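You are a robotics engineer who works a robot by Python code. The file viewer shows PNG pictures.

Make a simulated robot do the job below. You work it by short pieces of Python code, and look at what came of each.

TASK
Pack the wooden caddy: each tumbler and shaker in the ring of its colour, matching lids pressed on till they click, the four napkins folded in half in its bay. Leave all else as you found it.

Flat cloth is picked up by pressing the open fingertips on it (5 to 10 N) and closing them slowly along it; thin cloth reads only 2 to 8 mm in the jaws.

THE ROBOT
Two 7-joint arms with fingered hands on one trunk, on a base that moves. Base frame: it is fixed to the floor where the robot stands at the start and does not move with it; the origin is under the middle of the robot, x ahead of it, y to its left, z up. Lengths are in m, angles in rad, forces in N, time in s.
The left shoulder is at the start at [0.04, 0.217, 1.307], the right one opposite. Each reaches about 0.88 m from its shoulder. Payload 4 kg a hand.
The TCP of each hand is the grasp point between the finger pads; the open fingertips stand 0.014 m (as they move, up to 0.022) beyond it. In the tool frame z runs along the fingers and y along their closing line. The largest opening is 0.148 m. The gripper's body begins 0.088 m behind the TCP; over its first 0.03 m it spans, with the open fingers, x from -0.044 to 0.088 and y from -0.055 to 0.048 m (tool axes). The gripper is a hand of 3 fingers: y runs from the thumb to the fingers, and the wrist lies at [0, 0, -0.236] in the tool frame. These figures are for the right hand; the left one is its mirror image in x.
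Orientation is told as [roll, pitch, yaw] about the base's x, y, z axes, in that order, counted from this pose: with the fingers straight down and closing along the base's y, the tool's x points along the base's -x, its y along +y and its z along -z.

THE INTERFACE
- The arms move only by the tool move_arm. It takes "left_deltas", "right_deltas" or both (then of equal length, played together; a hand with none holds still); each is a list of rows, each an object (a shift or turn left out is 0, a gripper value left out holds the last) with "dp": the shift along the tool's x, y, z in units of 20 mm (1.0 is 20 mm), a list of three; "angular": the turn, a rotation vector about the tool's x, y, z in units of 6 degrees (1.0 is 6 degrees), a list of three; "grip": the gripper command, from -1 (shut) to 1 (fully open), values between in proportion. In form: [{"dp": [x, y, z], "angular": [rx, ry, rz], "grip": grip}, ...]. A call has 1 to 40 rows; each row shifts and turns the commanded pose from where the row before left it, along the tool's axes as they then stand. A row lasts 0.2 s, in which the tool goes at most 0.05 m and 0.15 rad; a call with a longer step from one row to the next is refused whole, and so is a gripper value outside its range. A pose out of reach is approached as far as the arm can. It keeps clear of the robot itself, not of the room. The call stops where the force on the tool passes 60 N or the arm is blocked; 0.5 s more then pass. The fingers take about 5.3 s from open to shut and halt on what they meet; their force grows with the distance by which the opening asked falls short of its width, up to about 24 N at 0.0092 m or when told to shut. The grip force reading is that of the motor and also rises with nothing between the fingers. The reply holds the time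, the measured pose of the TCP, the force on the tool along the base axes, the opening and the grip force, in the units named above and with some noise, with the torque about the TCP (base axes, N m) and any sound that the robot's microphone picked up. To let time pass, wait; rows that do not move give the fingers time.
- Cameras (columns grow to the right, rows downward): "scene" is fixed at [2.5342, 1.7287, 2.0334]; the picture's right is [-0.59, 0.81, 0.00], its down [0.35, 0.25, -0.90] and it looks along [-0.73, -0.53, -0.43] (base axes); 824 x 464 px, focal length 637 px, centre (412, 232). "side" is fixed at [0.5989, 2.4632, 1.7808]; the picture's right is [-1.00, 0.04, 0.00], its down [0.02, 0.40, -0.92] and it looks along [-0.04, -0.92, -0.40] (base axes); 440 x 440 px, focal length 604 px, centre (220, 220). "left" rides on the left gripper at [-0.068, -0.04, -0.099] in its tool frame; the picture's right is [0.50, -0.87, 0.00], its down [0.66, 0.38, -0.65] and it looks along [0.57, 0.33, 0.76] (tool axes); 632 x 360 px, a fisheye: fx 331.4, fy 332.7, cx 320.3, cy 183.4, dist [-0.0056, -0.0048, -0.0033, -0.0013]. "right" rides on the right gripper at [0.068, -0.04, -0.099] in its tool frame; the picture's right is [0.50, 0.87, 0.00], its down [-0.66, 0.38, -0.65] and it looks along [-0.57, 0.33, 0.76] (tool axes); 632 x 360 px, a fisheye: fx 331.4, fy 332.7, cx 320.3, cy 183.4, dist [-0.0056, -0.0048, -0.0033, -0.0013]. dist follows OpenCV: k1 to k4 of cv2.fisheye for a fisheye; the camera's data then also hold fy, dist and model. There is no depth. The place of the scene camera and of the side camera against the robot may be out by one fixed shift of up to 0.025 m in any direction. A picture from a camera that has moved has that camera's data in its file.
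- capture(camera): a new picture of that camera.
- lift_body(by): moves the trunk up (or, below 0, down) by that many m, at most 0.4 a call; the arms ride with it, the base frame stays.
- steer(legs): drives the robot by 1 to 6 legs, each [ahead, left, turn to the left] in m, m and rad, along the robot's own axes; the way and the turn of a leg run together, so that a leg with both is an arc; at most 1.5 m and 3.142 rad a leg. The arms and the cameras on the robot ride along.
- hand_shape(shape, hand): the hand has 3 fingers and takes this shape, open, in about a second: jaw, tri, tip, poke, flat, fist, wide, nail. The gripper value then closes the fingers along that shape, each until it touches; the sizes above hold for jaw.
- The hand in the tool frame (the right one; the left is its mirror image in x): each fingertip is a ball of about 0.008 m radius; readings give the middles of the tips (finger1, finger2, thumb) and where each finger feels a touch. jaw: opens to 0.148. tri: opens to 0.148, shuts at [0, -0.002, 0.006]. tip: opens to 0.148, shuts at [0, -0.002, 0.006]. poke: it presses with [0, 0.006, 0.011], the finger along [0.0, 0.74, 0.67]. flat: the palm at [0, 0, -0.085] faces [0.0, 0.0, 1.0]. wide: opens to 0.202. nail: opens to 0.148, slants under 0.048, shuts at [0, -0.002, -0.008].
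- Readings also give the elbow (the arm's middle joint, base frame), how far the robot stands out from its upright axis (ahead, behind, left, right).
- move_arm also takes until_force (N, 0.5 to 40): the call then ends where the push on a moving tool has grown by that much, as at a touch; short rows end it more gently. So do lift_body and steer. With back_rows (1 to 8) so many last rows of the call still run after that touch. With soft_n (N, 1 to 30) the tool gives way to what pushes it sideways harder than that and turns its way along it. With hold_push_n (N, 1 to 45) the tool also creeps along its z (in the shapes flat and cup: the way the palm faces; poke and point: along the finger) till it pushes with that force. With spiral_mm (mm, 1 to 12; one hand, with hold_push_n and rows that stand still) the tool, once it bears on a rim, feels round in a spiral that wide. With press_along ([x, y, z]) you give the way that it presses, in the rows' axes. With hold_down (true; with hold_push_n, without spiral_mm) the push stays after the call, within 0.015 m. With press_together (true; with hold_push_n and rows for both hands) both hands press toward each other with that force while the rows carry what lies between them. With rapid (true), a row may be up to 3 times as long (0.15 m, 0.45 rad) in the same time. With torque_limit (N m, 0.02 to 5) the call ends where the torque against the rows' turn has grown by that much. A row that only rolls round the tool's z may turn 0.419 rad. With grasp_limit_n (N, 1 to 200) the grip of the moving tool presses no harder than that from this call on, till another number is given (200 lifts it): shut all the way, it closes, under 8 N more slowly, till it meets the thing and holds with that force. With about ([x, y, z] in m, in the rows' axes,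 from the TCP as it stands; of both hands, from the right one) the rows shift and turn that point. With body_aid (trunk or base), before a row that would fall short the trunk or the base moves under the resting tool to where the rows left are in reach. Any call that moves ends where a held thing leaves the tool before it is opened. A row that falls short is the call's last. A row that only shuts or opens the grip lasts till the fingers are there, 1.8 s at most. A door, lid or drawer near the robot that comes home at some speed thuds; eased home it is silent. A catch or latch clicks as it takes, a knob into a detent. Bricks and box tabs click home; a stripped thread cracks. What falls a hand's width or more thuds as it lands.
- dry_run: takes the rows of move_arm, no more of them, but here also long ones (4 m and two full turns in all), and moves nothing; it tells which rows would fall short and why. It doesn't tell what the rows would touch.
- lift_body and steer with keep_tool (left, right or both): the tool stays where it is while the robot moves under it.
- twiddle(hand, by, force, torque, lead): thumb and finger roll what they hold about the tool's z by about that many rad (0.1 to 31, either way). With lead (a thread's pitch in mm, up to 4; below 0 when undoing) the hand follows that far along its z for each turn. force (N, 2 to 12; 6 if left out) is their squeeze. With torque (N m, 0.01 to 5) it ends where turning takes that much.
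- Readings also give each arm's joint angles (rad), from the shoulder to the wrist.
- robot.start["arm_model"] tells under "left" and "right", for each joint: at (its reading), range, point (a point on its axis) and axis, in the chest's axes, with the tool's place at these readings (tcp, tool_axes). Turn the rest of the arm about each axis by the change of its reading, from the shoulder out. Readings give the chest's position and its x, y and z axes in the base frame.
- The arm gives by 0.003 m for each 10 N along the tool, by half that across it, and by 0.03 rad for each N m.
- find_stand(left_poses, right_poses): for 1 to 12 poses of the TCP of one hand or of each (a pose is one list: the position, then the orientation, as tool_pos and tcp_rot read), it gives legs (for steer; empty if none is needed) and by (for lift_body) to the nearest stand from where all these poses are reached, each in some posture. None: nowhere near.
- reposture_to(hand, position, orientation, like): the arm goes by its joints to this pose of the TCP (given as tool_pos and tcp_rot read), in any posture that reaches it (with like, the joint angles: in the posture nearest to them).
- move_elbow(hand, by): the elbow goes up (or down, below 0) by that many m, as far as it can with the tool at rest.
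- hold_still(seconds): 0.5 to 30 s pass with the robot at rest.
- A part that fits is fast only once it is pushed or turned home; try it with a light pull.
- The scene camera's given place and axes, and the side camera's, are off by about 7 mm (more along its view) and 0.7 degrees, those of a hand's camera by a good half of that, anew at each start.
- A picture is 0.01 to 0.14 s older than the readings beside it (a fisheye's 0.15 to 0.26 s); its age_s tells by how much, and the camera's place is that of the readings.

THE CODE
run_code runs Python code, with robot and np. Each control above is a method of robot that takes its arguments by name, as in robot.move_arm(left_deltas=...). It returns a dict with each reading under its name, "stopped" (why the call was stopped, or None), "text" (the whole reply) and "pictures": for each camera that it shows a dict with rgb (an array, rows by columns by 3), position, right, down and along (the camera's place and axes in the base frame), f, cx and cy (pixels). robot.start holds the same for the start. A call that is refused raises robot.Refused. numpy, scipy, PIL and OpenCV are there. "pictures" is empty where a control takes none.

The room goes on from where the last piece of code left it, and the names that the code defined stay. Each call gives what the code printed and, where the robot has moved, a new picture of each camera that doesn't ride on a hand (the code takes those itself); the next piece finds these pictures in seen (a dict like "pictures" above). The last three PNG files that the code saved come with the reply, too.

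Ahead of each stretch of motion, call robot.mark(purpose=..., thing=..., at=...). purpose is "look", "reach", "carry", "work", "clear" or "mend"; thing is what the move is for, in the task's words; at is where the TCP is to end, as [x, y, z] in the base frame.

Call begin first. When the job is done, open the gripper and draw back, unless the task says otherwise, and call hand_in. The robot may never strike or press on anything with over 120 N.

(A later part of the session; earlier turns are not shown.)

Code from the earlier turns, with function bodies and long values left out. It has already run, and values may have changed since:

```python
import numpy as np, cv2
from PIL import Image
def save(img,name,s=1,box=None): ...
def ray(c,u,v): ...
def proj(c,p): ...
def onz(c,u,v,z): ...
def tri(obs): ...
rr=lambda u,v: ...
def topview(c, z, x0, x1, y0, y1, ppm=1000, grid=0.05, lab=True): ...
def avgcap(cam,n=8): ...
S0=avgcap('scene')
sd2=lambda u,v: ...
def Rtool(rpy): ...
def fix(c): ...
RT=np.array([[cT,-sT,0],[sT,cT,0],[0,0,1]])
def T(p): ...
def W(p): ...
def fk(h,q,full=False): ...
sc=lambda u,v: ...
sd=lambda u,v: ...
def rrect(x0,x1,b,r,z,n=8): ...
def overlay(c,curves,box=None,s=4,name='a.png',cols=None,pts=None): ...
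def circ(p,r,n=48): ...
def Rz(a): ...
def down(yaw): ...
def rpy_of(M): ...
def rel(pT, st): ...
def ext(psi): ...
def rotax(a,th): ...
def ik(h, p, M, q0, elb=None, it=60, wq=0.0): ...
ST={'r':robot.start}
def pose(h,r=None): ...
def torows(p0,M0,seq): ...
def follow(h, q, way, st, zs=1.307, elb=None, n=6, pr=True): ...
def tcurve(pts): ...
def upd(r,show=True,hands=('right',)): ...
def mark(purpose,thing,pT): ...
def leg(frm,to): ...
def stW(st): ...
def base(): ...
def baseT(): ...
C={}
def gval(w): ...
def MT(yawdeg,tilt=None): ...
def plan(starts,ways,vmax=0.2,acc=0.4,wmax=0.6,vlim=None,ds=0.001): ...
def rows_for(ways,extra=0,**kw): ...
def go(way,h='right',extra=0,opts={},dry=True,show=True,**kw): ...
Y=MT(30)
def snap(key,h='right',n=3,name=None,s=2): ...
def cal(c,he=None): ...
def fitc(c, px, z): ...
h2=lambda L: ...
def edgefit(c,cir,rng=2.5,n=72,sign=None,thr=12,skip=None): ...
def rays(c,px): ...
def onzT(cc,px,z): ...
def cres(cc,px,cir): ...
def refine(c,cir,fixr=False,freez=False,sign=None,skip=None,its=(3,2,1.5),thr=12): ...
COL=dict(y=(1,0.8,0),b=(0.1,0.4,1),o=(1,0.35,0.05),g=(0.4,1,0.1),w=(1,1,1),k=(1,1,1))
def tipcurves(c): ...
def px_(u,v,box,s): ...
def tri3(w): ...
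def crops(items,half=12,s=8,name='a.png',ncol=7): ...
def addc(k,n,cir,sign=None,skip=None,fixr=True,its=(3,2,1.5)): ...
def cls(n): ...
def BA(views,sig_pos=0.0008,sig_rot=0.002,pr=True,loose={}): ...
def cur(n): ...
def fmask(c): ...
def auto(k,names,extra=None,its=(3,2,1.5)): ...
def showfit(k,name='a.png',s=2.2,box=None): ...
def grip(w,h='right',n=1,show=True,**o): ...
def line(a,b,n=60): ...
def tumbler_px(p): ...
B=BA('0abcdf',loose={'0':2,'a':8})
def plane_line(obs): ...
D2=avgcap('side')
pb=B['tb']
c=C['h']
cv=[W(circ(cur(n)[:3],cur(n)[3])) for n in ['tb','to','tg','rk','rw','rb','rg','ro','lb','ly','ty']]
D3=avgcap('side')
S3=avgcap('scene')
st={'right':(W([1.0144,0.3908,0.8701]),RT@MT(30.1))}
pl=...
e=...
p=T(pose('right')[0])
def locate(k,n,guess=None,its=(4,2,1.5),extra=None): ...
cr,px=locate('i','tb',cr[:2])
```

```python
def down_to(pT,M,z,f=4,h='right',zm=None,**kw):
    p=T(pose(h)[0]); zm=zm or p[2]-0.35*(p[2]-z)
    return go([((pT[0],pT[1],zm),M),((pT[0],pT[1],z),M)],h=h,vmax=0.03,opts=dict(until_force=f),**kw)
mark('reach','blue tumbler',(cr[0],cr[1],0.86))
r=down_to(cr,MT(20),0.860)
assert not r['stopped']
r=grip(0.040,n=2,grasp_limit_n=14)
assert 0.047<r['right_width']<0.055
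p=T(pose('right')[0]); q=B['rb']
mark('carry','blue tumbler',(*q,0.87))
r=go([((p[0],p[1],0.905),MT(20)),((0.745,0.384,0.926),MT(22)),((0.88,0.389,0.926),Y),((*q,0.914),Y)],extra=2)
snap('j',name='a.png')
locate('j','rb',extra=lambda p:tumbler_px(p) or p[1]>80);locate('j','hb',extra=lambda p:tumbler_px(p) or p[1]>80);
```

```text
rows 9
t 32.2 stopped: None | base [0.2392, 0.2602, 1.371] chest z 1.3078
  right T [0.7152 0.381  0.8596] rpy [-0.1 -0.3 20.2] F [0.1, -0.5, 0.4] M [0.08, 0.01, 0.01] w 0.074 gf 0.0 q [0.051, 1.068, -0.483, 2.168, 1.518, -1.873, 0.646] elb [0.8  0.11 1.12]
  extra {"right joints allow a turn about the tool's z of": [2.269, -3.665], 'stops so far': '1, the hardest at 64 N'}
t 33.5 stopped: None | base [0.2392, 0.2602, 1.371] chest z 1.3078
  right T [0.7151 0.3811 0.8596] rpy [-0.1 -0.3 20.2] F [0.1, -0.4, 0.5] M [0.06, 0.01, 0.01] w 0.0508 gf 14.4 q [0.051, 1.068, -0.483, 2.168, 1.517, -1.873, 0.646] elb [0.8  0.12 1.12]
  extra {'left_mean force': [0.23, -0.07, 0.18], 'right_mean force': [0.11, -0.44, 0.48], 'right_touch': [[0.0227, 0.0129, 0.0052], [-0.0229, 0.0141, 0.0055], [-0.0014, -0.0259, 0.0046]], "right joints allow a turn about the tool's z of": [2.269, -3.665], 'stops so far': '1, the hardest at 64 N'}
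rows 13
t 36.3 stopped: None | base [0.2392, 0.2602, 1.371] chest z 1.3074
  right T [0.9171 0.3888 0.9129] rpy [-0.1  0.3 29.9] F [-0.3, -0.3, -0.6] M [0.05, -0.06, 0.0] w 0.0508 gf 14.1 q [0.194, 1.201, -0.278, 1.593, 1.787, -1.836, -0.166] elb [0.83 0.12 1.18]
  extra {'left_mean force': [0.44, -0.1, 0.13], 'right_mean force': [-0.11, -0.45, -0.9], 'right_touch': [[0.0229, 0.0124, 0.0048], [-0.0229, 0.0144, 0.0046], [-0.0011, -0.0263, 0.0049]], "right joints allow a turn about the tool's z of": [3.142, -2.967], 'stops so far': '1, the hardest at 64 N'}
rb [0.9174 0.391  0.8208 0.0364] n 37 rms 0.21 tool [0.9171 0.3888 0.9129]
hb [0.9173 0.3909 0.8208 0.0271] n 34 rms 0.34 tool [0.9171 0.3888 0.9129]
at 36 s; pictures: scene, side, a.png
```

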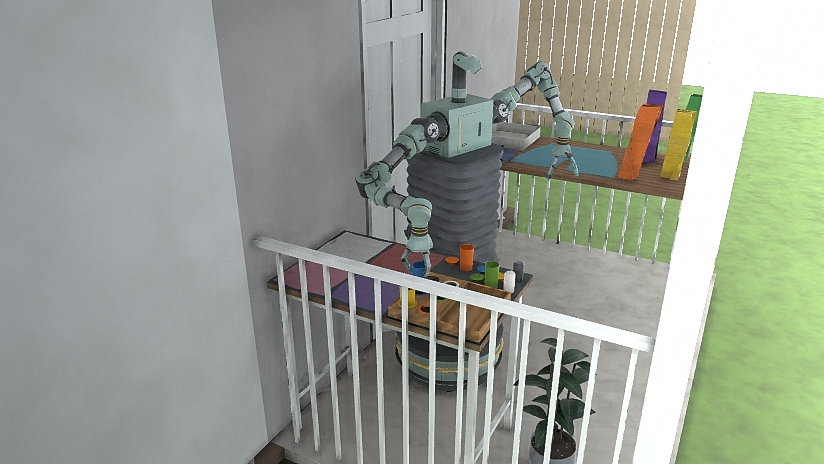

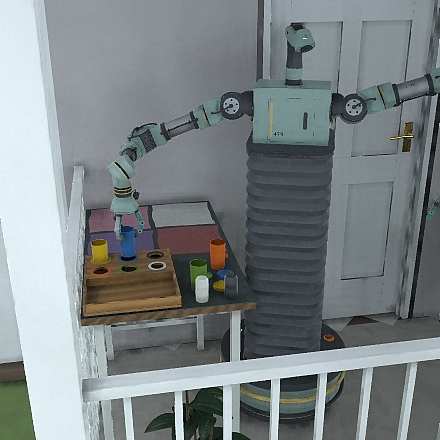

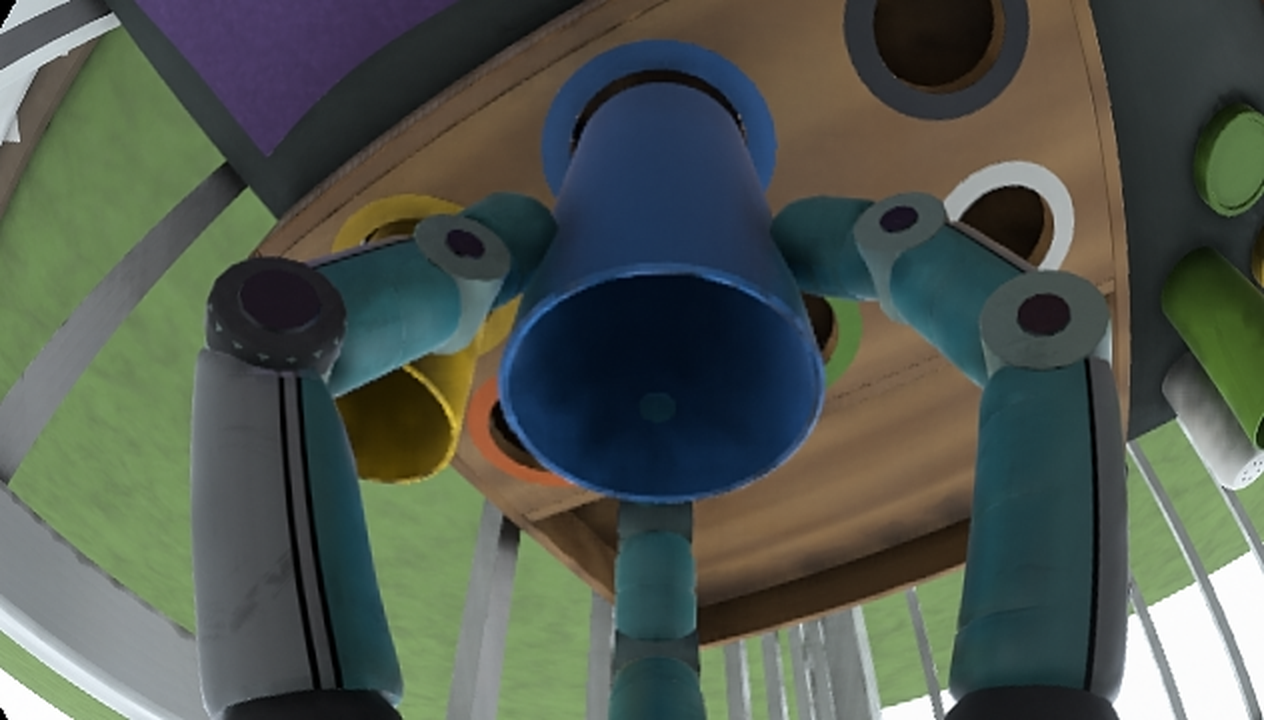

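```python
r=down_to((0.9172,0.3905),Y,0.862)
assert r['stopped'] and 0.866<r['right_tool_pos'][2]<0.874
p=T(pose('right')[0])
mark('clear','blue tumbler',(p[0],p[1],0.915))
grip(0.070,show=False)
q=B['to']
mark('reach','orange tumbler',(*q,0.860))
r=go([((p[0],p[1],0.905),Y,0.070),((0.885,0.397,0.924),Y,0.074),((0.66,0.434,0.922),Y),((*q,0.912),Y)],extra=2,vlim=[0.1,None,None,None])
snap('k',name='a.png')
cr,px=locate('k','to')
overlay(cal(C['k']),[W(circ(cr[:3],cr[3]))]+[W(circ(cur(n)[:3],cur(n)[3])) for n in ['tg','lb','ly','lo','rw','rk']],None,2,'a.png');
```

```text
rows 9
t 39.0 stopped: stopped in row 9 (right hand): the force on the tool changed by as much as was asked; the commanded pose now lies on the row's line, as far along as the tool got | base [0.2392, 0.2602, 1.371] chest z 1.3082
  right T [0.9174 0.3904 0.8707] rpy [-0.2  0.3 29.8] F [0.6, -1.2, -0.4] M [0.15, 0.08, 0.01] w 0.0508 gf 13.8 q [0.175, 1.105, -0.267, 1.513, 1.676, -1.792, -0.237] elb [0.82 0.13 1.14]
  extra {'right_touch': [[0.0234, 0.0118, 0.0056], [-0.0232, 0.0138, 0.005], [-0.0008, -0.0271, 0.0054]], "right joints allow a turn about the tool's z of": [3.142, -2.793], 'stops so far': '1, the hardest at 64 N', 'stopped in row 9 (right hand)': "the force on the tool changed by as much as was asked; the commanded pose now lies on the row's line, as far along as the tool got"}
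rows 16
t 43.8 stopped: None | base [0.2392, 0.2602, 1.371] chest z 1.3081
  right T [0.6008 0.4421 0.9116] rpy [ 0.2 -0.1 29.8] F [-0.1, -0.4, 0.4] M [0.07, -0.01, -0.01] w 0.0736 gf 0.1 q [0.522, 0.848, -0.894, 2.334, 1.806, -2.304, 1.15] elb [0.78 0.24 1.09]
  extra {'left_mean force': [0.47, -0.08, 0.07], 'right_mean force': [-0.17, -0.43, 0.11], "right joints allow a turn about the tool's z of": [1.92, -4.363], 'stops so far': '1, the hardest at 64 N'}
to [0.6008 0.4427 0.8766 0.028 ] n 55 rms 0.41 tool [0.6008 0.4421 0.9116]
at 44 s; pictures: scene, side, a.png
```

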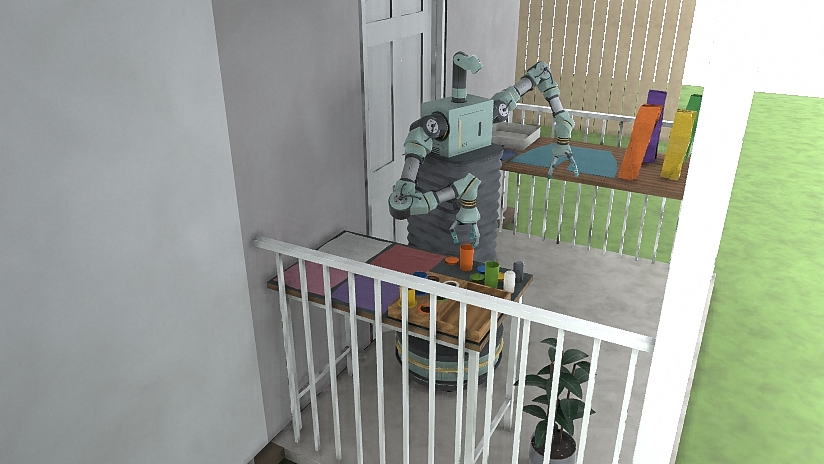

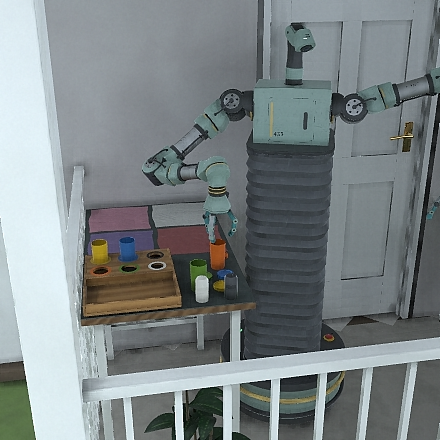

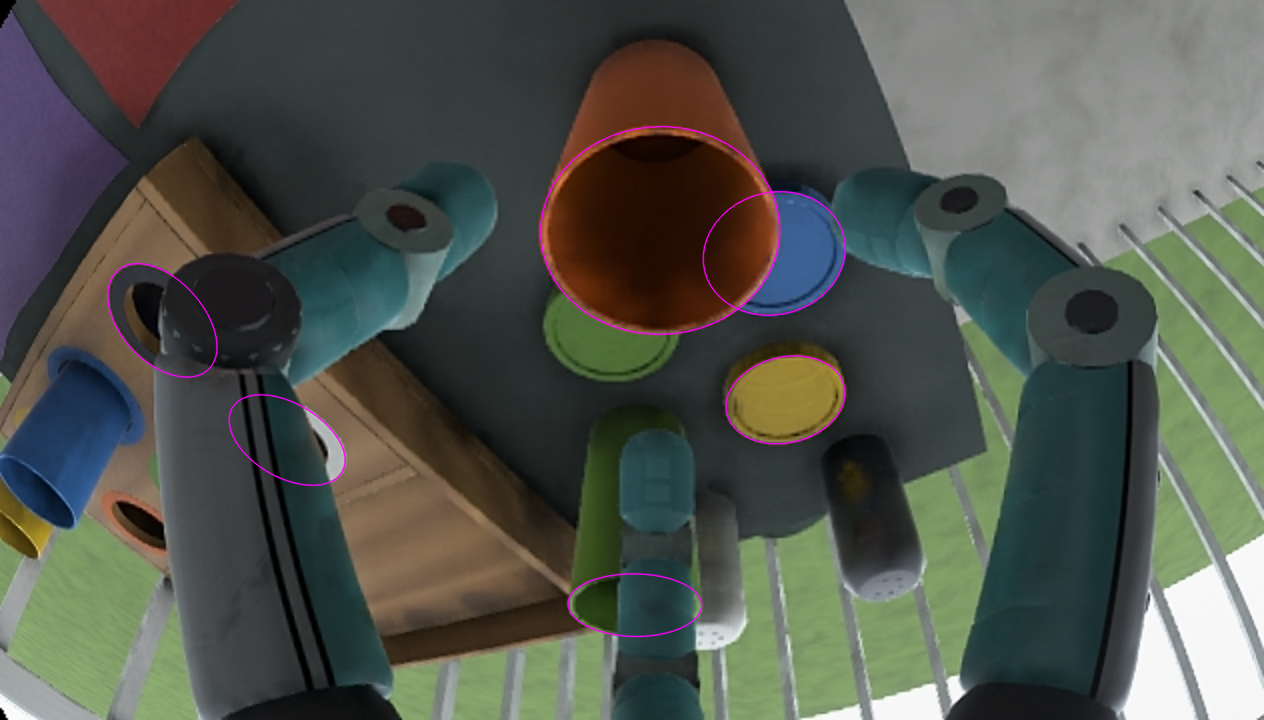

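```python
r=down_to(cr,Y,0.860,show=False)
assert not r['stopped']
r=grip(0.040,n=2,grasp_limit_n=14)
assert 0.047<r['right_width']<0.055
p=T(pose('right')[0]); q=(1.0145,0.4745)
mark('carry','orange tumbler',(*q,0.87))
Y37=MT(37)
r=go([((p[0],p[1],0.89),Y),((0.66,0.455,0.924),Y),((0.85,0.478,0.928),Y37),((0.975,0.477,0.926),Y37),((*q,0.914),Y37)],extra=2)
snap('l',name='a.png')
locate('l','ro',extra=lambda p:tumbler_px(p) or p[1]>80);locate('l','ho',extra=lambda p:tumbler_px(p) or p[1]>80);
```

```text
t 47.4 stopped: None | base [0.2392, 0.2602, 1.371] chest z 1.3078
  right T [0.601  0.4425 0.8605] rpy [ 0.2 -0.1 30.3] F [0.5, -0.7, 0.2] M [0.14, 0.08, -0.01] w 0.0496 gf 14.1 q [0.363, 0.787, -0.826, 2.225, 1.595, -2.217, 0.953] elb [0.76 0.21 1.06]
  extra {'left_mean force': [0.51, -0.08, 0.04], 'right_mean force': [0.59, -0.73, 0.34], 'right_touch': [[0.0242, 0.012, 0.005], [-0.0229, 0.0132, 0.0047], [-0.0006, -0.0267, 0.0052]], "right joints allow a turn about the tool's z of": [1.92, -4.014], 'stops so far': '1, the hardest at 64 N'}
rows 17
t 50.9 stopped: None | base [0.2392, 0.2602, 1.371] chest z 1.3082
  right T [1.0141 0.4738 0.9148] rpy [-0.3  0.  36.9] F [-0.5, 0.0, -0.7] M [0.01, -0.08, -0.02] w 0.05 gf 13.9 q [0.791, 0.866, -0.333, 0.824, 1.484, -1.988, -0.703] elb [0.81 0.28 1.16]
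  extra {'left_mean force': [0.31, -0.17, 0.21], 'right_mean force': [0.48, 0.07, -1.04], 'right_touch': [[0.0239, 0.0127, 0.0049], [-0.0232, 0.0145, 0.0048], [-0.0006, -0.0256, 0.0051]], "right joints allow a turn about the tool's z of": [3.665, -2.269], 'stops so far': '1, the hardest at 64 N'}
ro [1.0165 0.475  0.8208 0.0364] n 9 rms 0.32 tool [1.0141 0.4738 0.9148]
ho [1.0164 0.475  0.8208 0.0271] n 34 rms 0.31 tool [1.0141 0.4738 0.9148]
at 51 s; pictures: scene, side, a.png
```

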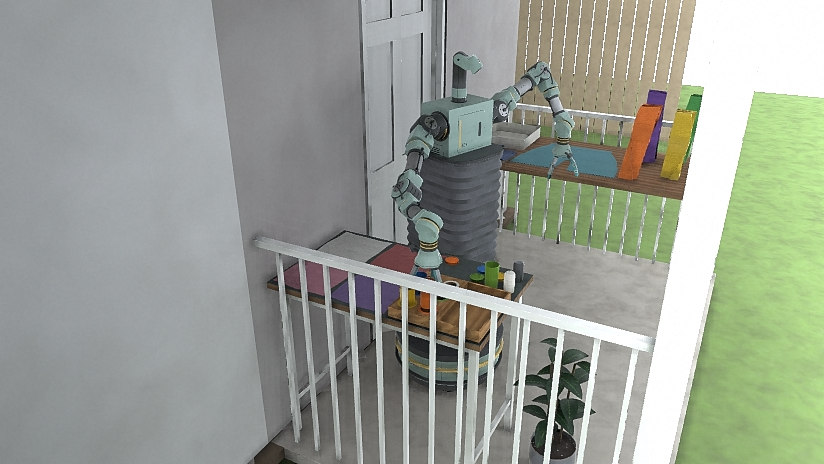

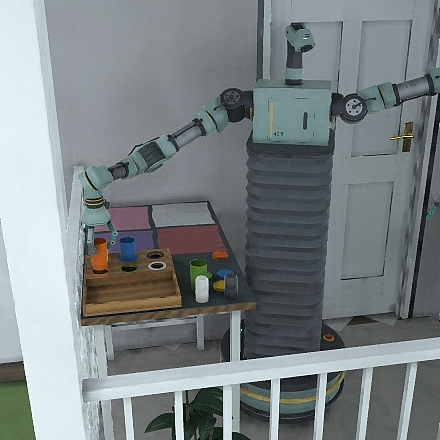

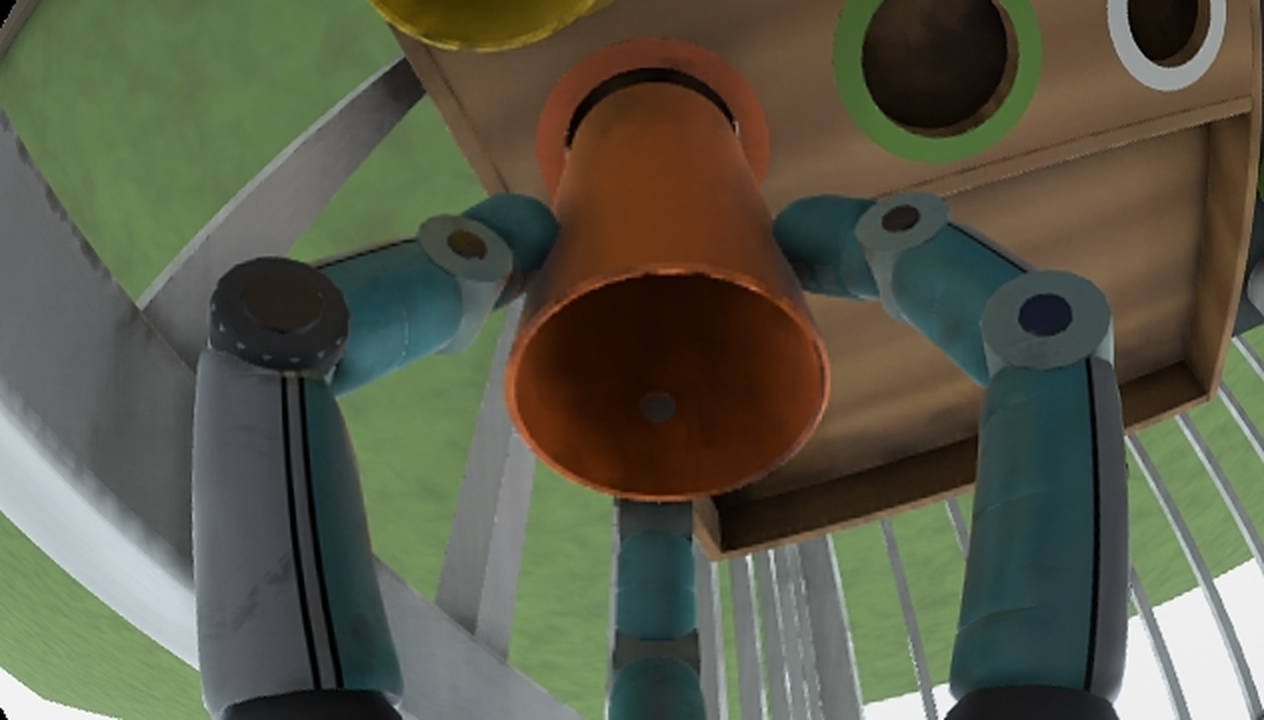

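```python
r=down_to((1.0155,0.4748),Y37,0.863)
assert r['stopped'] and 0.867<r['right_tool_pos'][2]<0.875
p=T(pose('right')[0])
mark('clear','orange tumbler',(p[0],p[1],0.915))
grip(0.067,show=False)
q=B['tg']
mark('reach','green tumbler',(*q,0.860))
r=go([((p[0],p[1],0.906),Y37,0.067),((0.985,0.487,0.925),Y37,0.067),((0.745,0.572,0.922),MT(8),0.074),((*q,0.912),MT(5))],extra=2,vlim=[0.08,None,None,None])
snap('m',name='a.png')
cr,px=locate('m','tg')
overlay(cal(C['m']),[W(circ(cr[:3],cr[3]))]+[W(circ(cur(n)[:3],cur(n)[3])) for n in ['lb','ly','rw','rk','rg']],None,2,'a.png');
```

```text
rows 9
t 53.6 stopped: stopped in row 9 (right hand): the force on the tool changed by as much as was asked; the commanded pose now lies on the row's line, as far along as the tool got | base [0.2392, 0.2602, 1.371] chest z 1.3082
  right T [1.0161 0.4758 0.8709] rpy [ 0.1 -0.1 36.8] F [-0.1, -0.1, 0.0] M [0.05, 0.02, -0.01] w 0.0496 gf 14.2 q [0.808, 0.808, -0.354, 0.649, 1.37, -1.803, -0.871] elb [0.8  0.3  1.15]
  extra {'right_touch': [[0.0238, 0.0122, 0.005], [-0.0233, 0.0145, 0.0051], [-0.0015, -0.0254, 0.0052]], "right joints allow a turn about the tool's z of": [3.84, -2.094], 'stops so far': '1, the hardest at 64 N', 'stopped in row 9 (right hand)': "the force on the tool changed by as much as was asked; the commanded pose now lies on the row's line, as far along as the tool got"}
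rows 16
t 58.3 stopped: None | base [0.2392, 0.2602, 1.371] chest z 1.3083
  right T [0.6921 0.5872 0.9128] rpy [0.  0.1 5.3] F [0.4, -1.0, -0.4] M [0.15, 0.08, -0.01] w 0.0744 gf 0.0 q [0.735, 0.67, -0.771, 1.703, 1.784, -2.271, 1.08] elb [0.76 0.32 1.1 ]
  extra {'left_mean force': [0.31, -0.04, 0.17], 'right_mean force': [0.14, -0.21, -0.5], "right joints allow a turn about the tool's z of": [1.92, -4.189], 'stops so far': '1, the hardest at 64 N'}
tg [0.6926 0.5897 0.8766 0.028 ] n 56 rms 0.39 tool [0.6921 0.5872 0.9128]
at 58 s; pictures: scene, side, a.png
```

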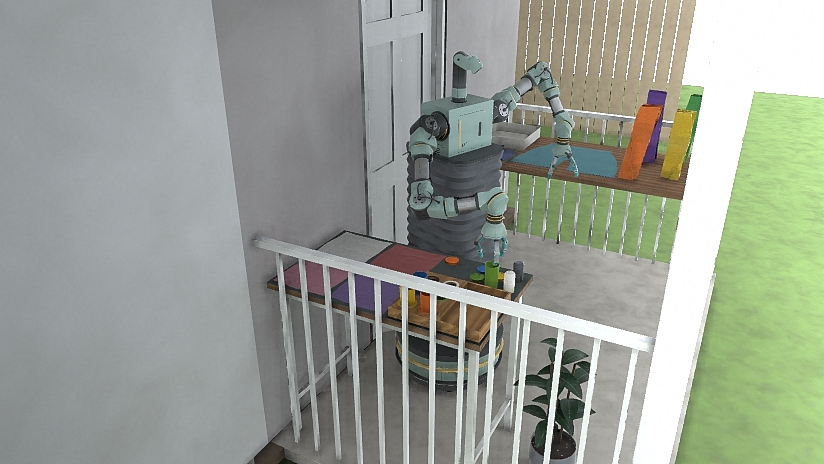

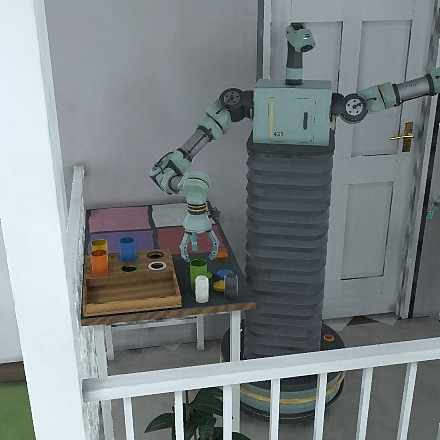

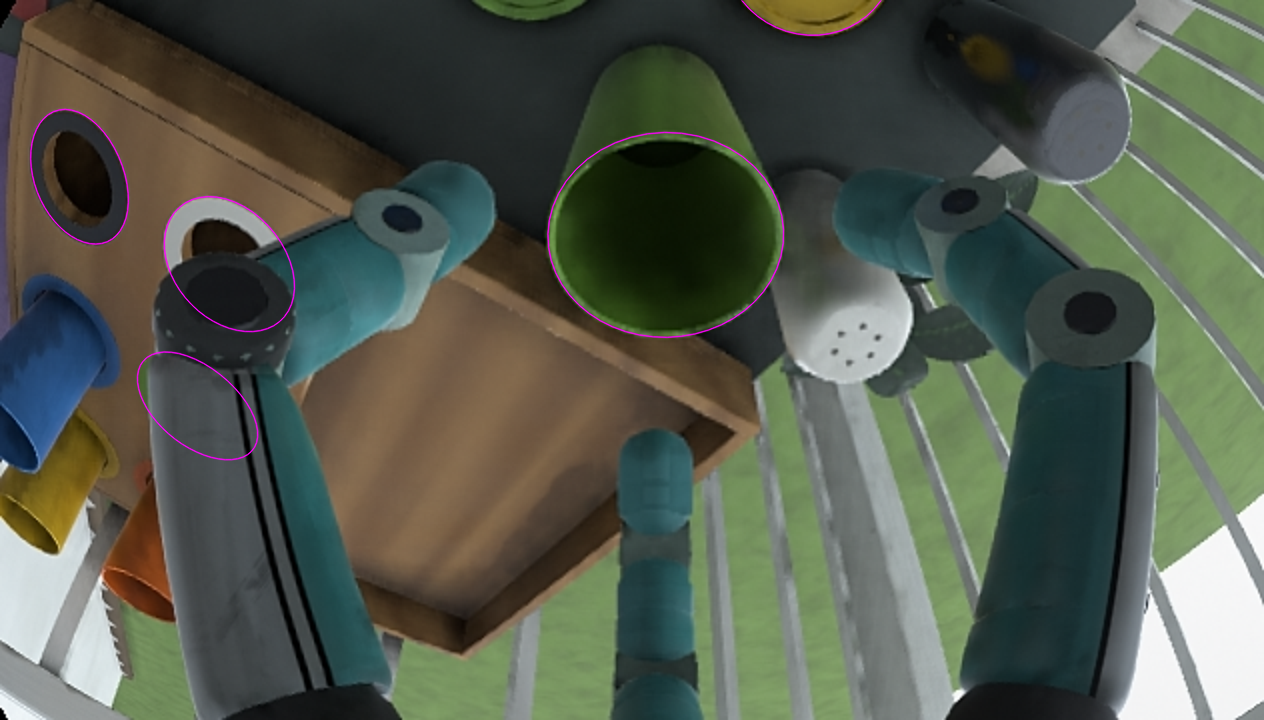

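```python
def tri2(obs):
    p,e=tri([(cal(C[k]),*h2([uv])[0]) for k,uv in obs]); return T(p),e
print('white',tri2([('m',(856,344)),('k',(709,634)),('b',(921,600)),('c',(913,594))]))
print('dark',tri2([('m',(1089,125)),('k',(891,585)),('i',(1172,489))]))
r=down_to(cr,MT(5),0.860,show=False)
assert not r['stopped']
snap('m2',name='b.png')
r=grip(0.040,n=2,grasp_limit_n=14)
assert 0.047<r['right_width']<0.055
p=T(pose('right')[0]); q=(0.9178,0.4745)
mark('carry','green tumbler',(*q,0.87))
Y45=MT(45)
r=go([((p[0],p[1],0.903),MT(5)),((0.725,0.572,0.927),MT(10)),((0.885,0.492,0.927),Y45),((*q,0.914),Y45)],extra=2)
snap('n',name='a.png')
locate('n','rg',extra=lambda p:tumbler_px(p) or p[1]>80);locate('n','hg',extra=lambda p:tumbler_px(p) or p[1]>80);
```

```text
white (array([0.6935, 0.6656, 0.8575]), [array([0.6, 0. ]), array([-0.4,  0.8]), array([ 0.4, -0.7]), array([-0.4, -0.1])])
dark (array([0.5947, 0.663 , 0.8604]), [array([ 0.6, -2. ]), array([ 0.7, -0.8]), array([-1.2,  1.7])])
t 62.2 stopped: None | base [0.2392, 0.2602, 1.371] chest z 1.3087
  right T [0.6923 0.5896 0.86  ] rpy [-0.1  0.1  4.9] F [-0.1, 0.2, 0.4] M [-0.03, -0.02, 0.0] w 0.0496 gf 14.4 q [0.63, 0.599, -0.709, 1.595, 1.587, -2.161, 0.918] elb [0.74 0.31 1.07]
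  extra {'left_mean force': [0.35, -0.04, 0.18], 'right_mean force': [-0.26, 0.14, 0.15], 'right_touch': [[0.0231, 0.0147, 0.0055], [-0.0237, 0.0122, 0.0049], [0.0008, -0.0261, 0.0047]], "right joints allow a turn about the tool's z of": [2.094, -3.84], 'stops so far': '1, the hardest at 64 N'}
rows 15
t 65.3 stopped: None | base [0.2392, 0.2602, 1.371] chest z 1.3078
  right T [0.9188 0.4744 0.9141] rpy [ 0.   0.  45.1] F [0.3, -0.7, -0.4] M [0.11, 0.04, 0.01] w 0.0496 gf 14.1 q [0.501, 0.913, -0.272, 1.384, 1.698, -2.166, -0.361] elb [0.81 0.22 1.12]
  extra {'left_mean force': [0.17, 0.12, 0.32], 'right_mean force': [0.11, -0.61, -0.34], 'right_touch': [[0.0234, 0.0149, 0.0045], [-0.0242, 0.012, 0.0053], [0.0012, -0.0266, 0.0055]], "right joints allow a turn about the tool's z of": [3.316, -2.618], 'stops so far': '1, the hardest at 64 N'}
rg [0.9177 0.4749 0.8208 0.0364] n 4 rms 0.40 tool [0.9188 0.4744 0.9141]
hg [0.9176 0.4749 0.8208 0.0271] n 36 rms 0.42 tool [0.9188 0.4744 0.9141]
at 65 s; pictures: scene, side, b.png, a.png
```

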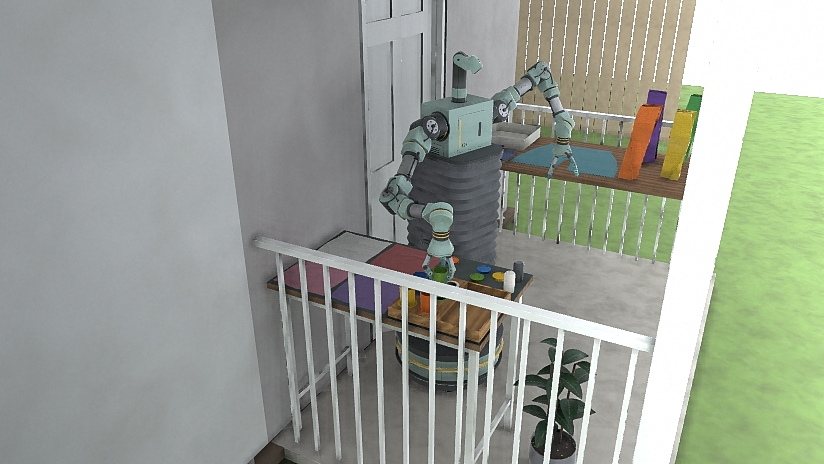

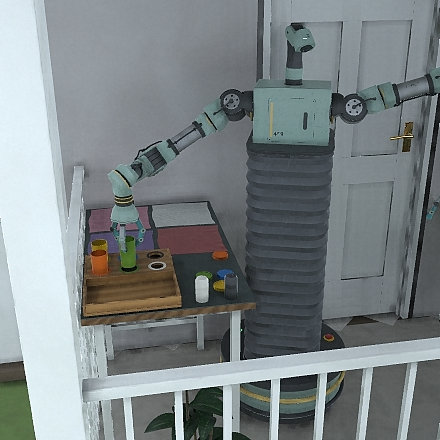

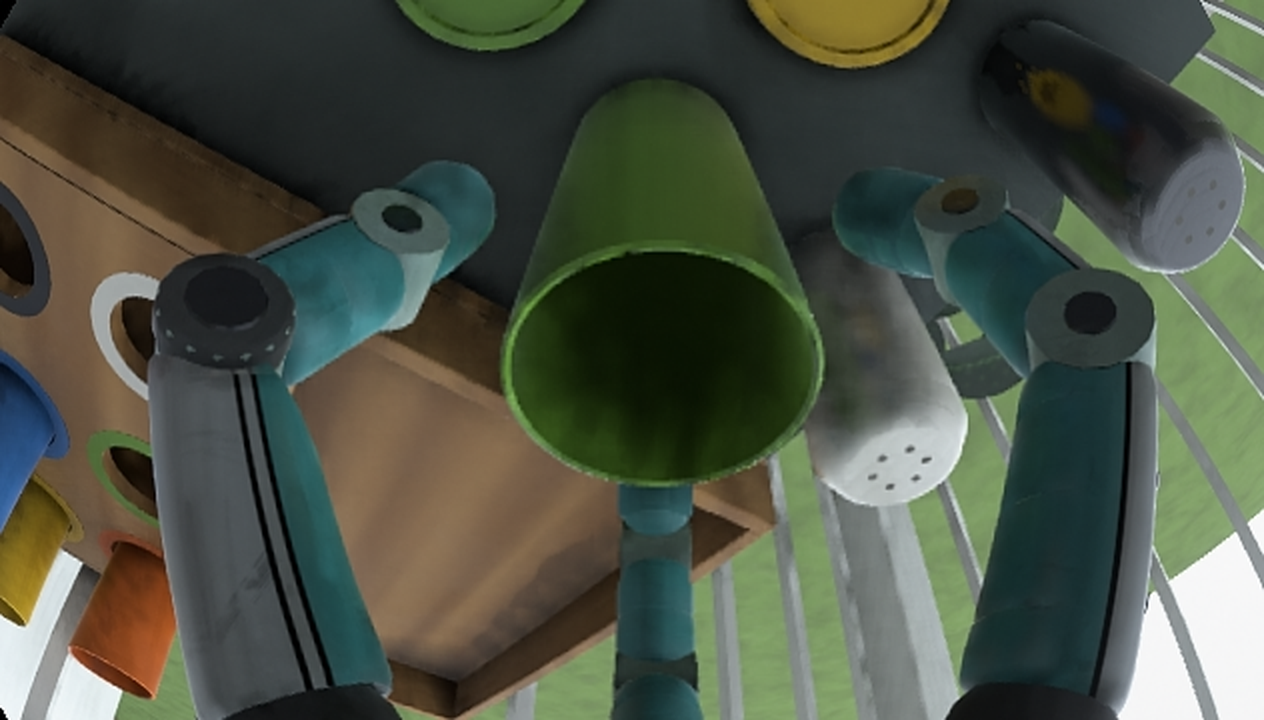

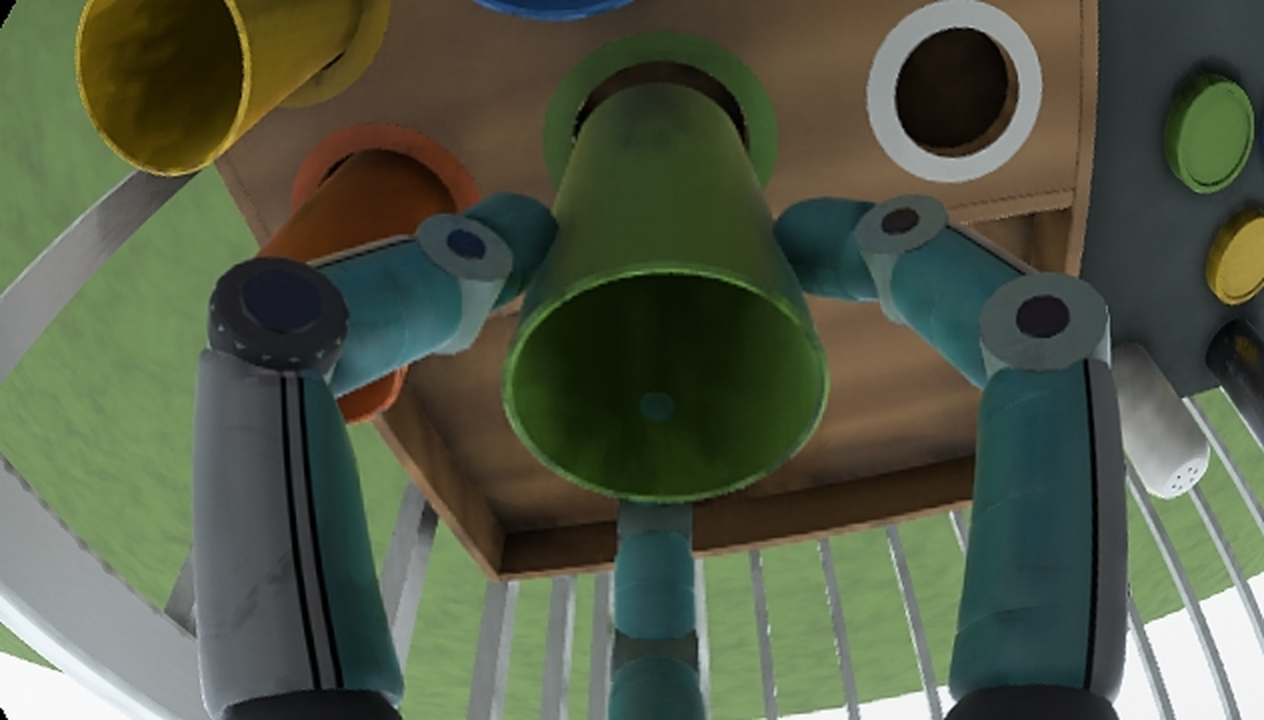

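```python
sW,e=tri2([('m',(856,344)),('k',(709,634)),('b',(921,600)),('m2',(900,468)),('n',(1184,478))]);print('white',sW,e)
sK,e=tri2([('m',(1089,125)),('k',(891,585)),('m2',(1202,213))]);print('dark',sK,e)
r=down_to((0.9175,0.4746),Y45,0.862)
assert r['stopped'] and 0.866<r['right_tool_pos'][2]<0.875
p=T(pose('right')[0])
mark('clear','green tumbler',(p[0],p[1],0.915))
grip(0.067,show=False)
mark('reach','dark shaker',(*sK[:2],0.843))
r=go([((p[0],p[1],0.906),Y45,0.067),((0.888,0.492,0.924),Y45,0.067),((0.65,0.635,0.915),Y,0.062),((*sK[:2],0.897),Y)],extra=2,vlim=[0.08,None,None,None])
snap('o',name='a.png')
overlay(cal(C['o']),[W(circ(sK,0.008)),W(circ(sK-[0,0,0.012],0.02)),W(circ([*sK[:2],0.778],0.02)),W(circ(sW,0.008)),W(circ([*sW[:2],0.778],0.02))],(100,0,500,330),3.4,'a.png');
```

```text
white [0.6928 0.6635 0.8593] [array([-0. , -0.5]), array([-0.6,  1.4]), array([ 1.1, -0.3]), array([0.1, 0.5]), array([-0.8, -1.1])]
dark [0.596  0.6645 0.86  ] [array([0.1, 1.1]), array([-0.3,  0. ]), array([ 0.5, -1.7])]
rows 9
t 68.1 stopped: stopped in row 9 (right hand): the force on the tool changed by as much as was asked; the commanded pose now lies on the row's line, as far along as the tool got | base [0.2392, 0.2602, 1.371] chest z 1.3086
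  right T [0.9172 0.4744 0.8704] rpy [ 0.  -0.1 45.1] F [-0.1, -0.1, 0.3] M [0.05, -0.02, -0.01] w 0.0496 gf 14.4 q [0.452, 0.841, -0.237, 1.306, 1.552, -2.056, -0.483] elb [0.79 0.22 1.1 ]
  extra {'right_touch': [[0.0228, 0.0136, 0.0047], [-0.0235, 0.0112, 0.0039], [0.001, -0.0254, 0.0042]], "right joints allow a turn about the tool's z of": [3.491, -2.443], 'stops so far': '1, the hardest at 64 N', 'stopped in row 9 (right hand)': "the force on the tool changed by as much as was asked; the commanded pose now lies on the row's line, as far along as the tool got"}
rows 17
t 72.7 stopped: None | base [0.2392, 0.2602, 1.371] chest z 1.3078
  right T [0.5963 0.6658 0.8974] rpy [-0.2  0.  30.1] F [-0.3, -0.5, -0.6] M [0.1, -0.05, -0.01] w 0.0612 gf 0.0 q [0.81, 0.351, -0.817, 1.48, 1.655, -2.328, 0.731] elb [0.68 0.4  1.08]
  extra {'left_mean force': [0.35, 0.11, 0.23], 'right_mean force': [0.02, -0.5, -0.48], "right joints allow a turn about the tool's z of": [2.269, -3.665], 'stops so far': '1, the hardest at 64 N'}
at 73 s; pictures: scene, side, a.png
```

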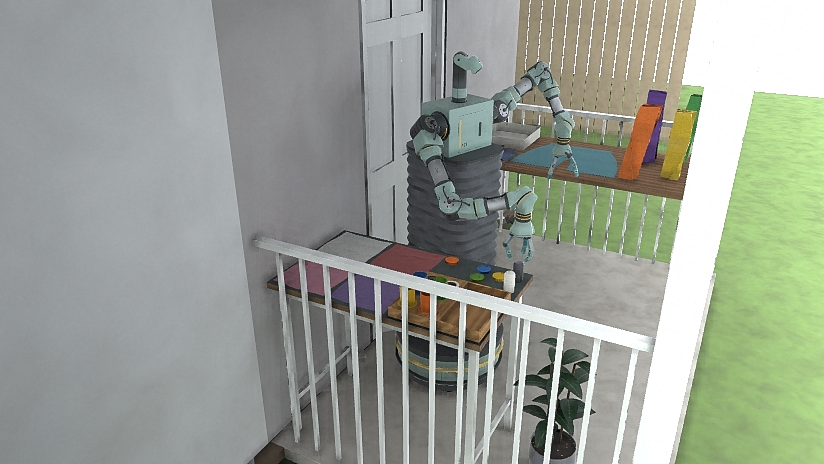

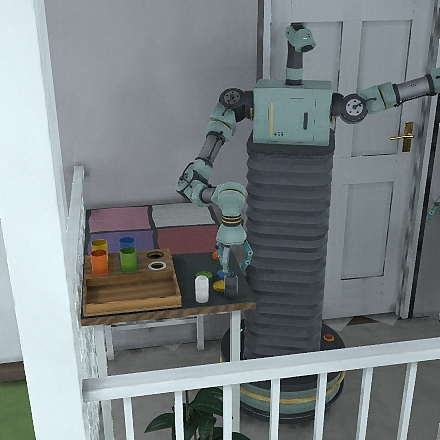

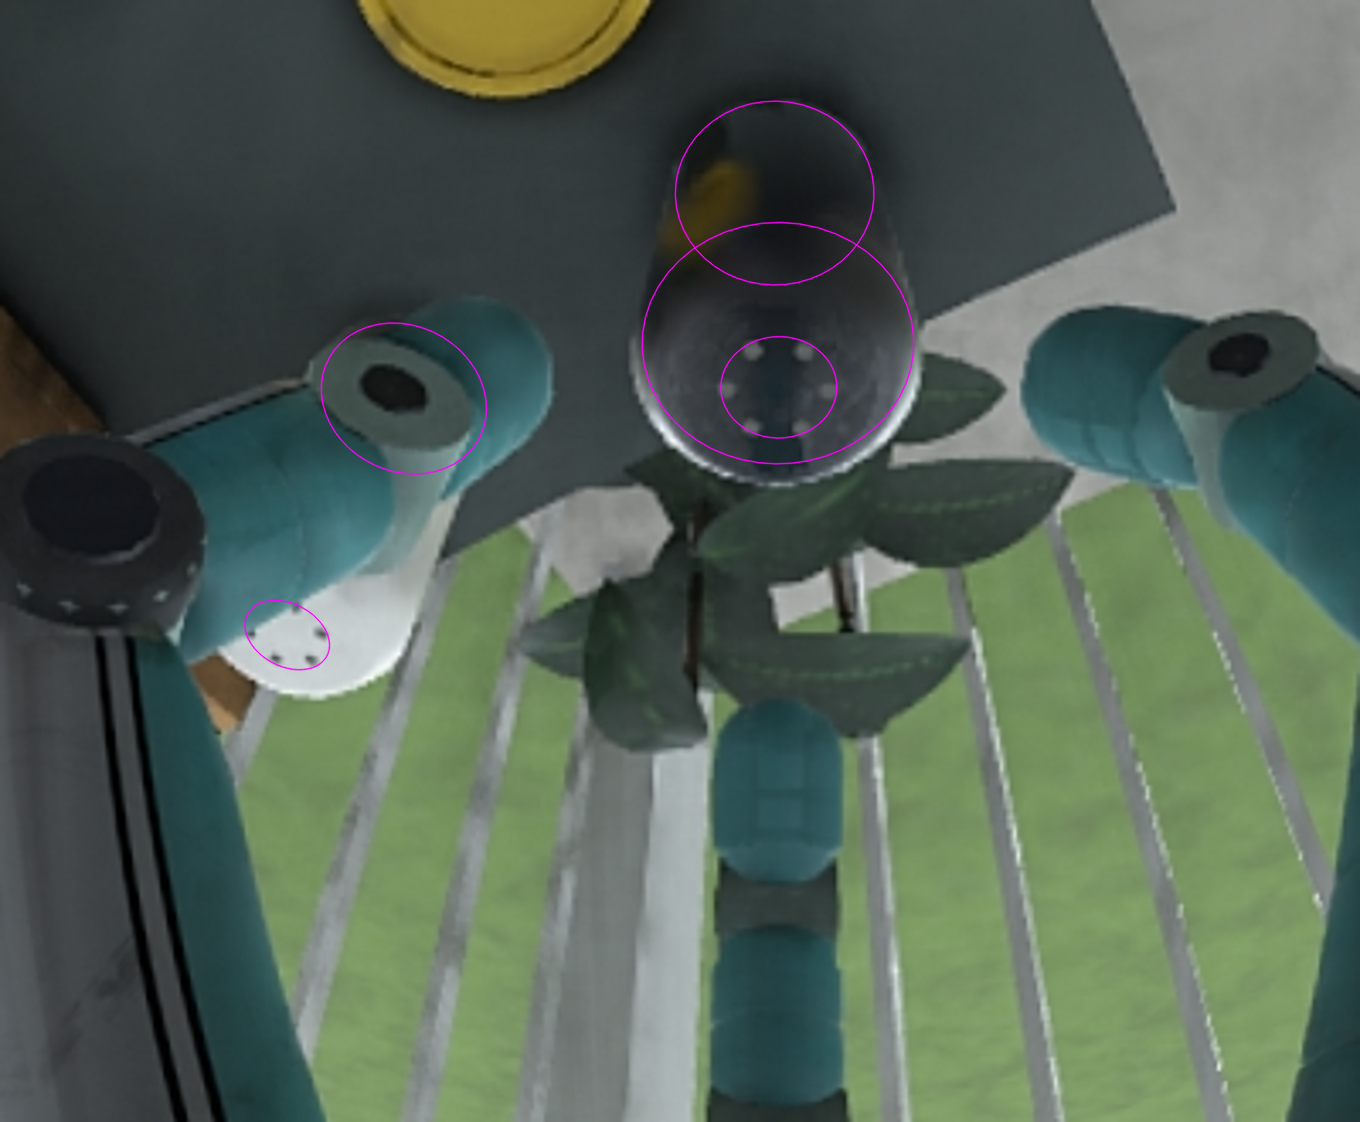

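```python
r=down_to((0.5962,0.6646),Y,0.844,show=False)
assert not r['stopped']
r=grip(0.026,n=2,grasp_limit_n=14)
assert 0.033<r['right_width']<0.044
snap('o2')
p=T(pose('right')[0]); q=(0.8205,0.3905)
mark('carry','dark shaker',(*q,0.855))
r=go([((p[0],p[1],0.875),Y),((0.625,0.605,0.905),Y),((0.79,0.425,0.907),Y),((*q,0.894),Y)],extra=2)
snap('p',name='a.png')
def shaker_px(p): return p[1]>85
locate('p','rk',extra=shaker_px);locate('p','hk',extra=shaker_px)
p,M=pose('right')
overlay(cal(C['p']),[W(circ([*T(p+M@[0,0,0.066])],0.0205)),W(circ(cur('hk')[:3],cur('hk')[3]))],(230,10,430,230),5,'b.png');
```

```text
t 77.6 stopped: None | base [0.2392, 0.2602, 1.371] chest z 1.3086
  right T [0.5968 0.6655 0.8442] rpy [ 0.3 -0.1 29.6] F [-0.2, -0.6, 0.4] M [0.1, -0.03, 0.0] w 0.0408 gf 14.2 q [0.719, 0.307, -0.771, 1.377, 1.433, -2.155, 0.536] elb [0.66 0.39 1.06]
  extra {'left_mean force': [0.29, 0.11, 0.11], 'right_mean force': [-0.01, -0.61, 0.46], 'right_touch': [[0.0182, 0.0109, 0.0055], [-0.0161, 0.0102, 0.0048], [-0.0003, -0.0226, 0.0044]], "right joints allow a turn about the tool's z of": [2.967, -3.491], 'stops so far': '1, the hardest at 64 N'}
rows 16
t 81.7 stopped: None | base [0.2392, 0.2602, 1.371] chest z 1.3078
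  right T [0.8217 0.3904 0.8942] rpy [-0.1  0.  30. ] F [-0.6, -0.5, -0.7] M [0.07, -0.11, 0.0] w 0.0408 gf 14.1 q [0.03, 1.096, -0.187, 1.916, 1.71, -1.951, 0.159] elb [0.81 0.11 1.14]
  extra {'left_mean force': [0.2, -0.08, 0.31], 'right_mean force': [-0.47, -0.61, -0.77], 'right_touch': [[0.0184, 0.0102, 0.005], [-0.0168, 0.008, 0.0051], [-0.0001, -0.021, 0.0051]], "right joints allow a turn about the tool's z of": [2.793, -3.142], 'stops so far': '1, the hardest at 64 N'}
rk [0.8206 0.391  0.8208 0.0315] n 35 rms 0.29 tool [0.8217 0.3904 0.8942]
hk [0.8205 0.3907 0.8208 0.0222] n 27 rms 0.32 tool [0.8217 0.3904 0.8942]
at 82 s; pictures: scene, side, a.png, b.png
```

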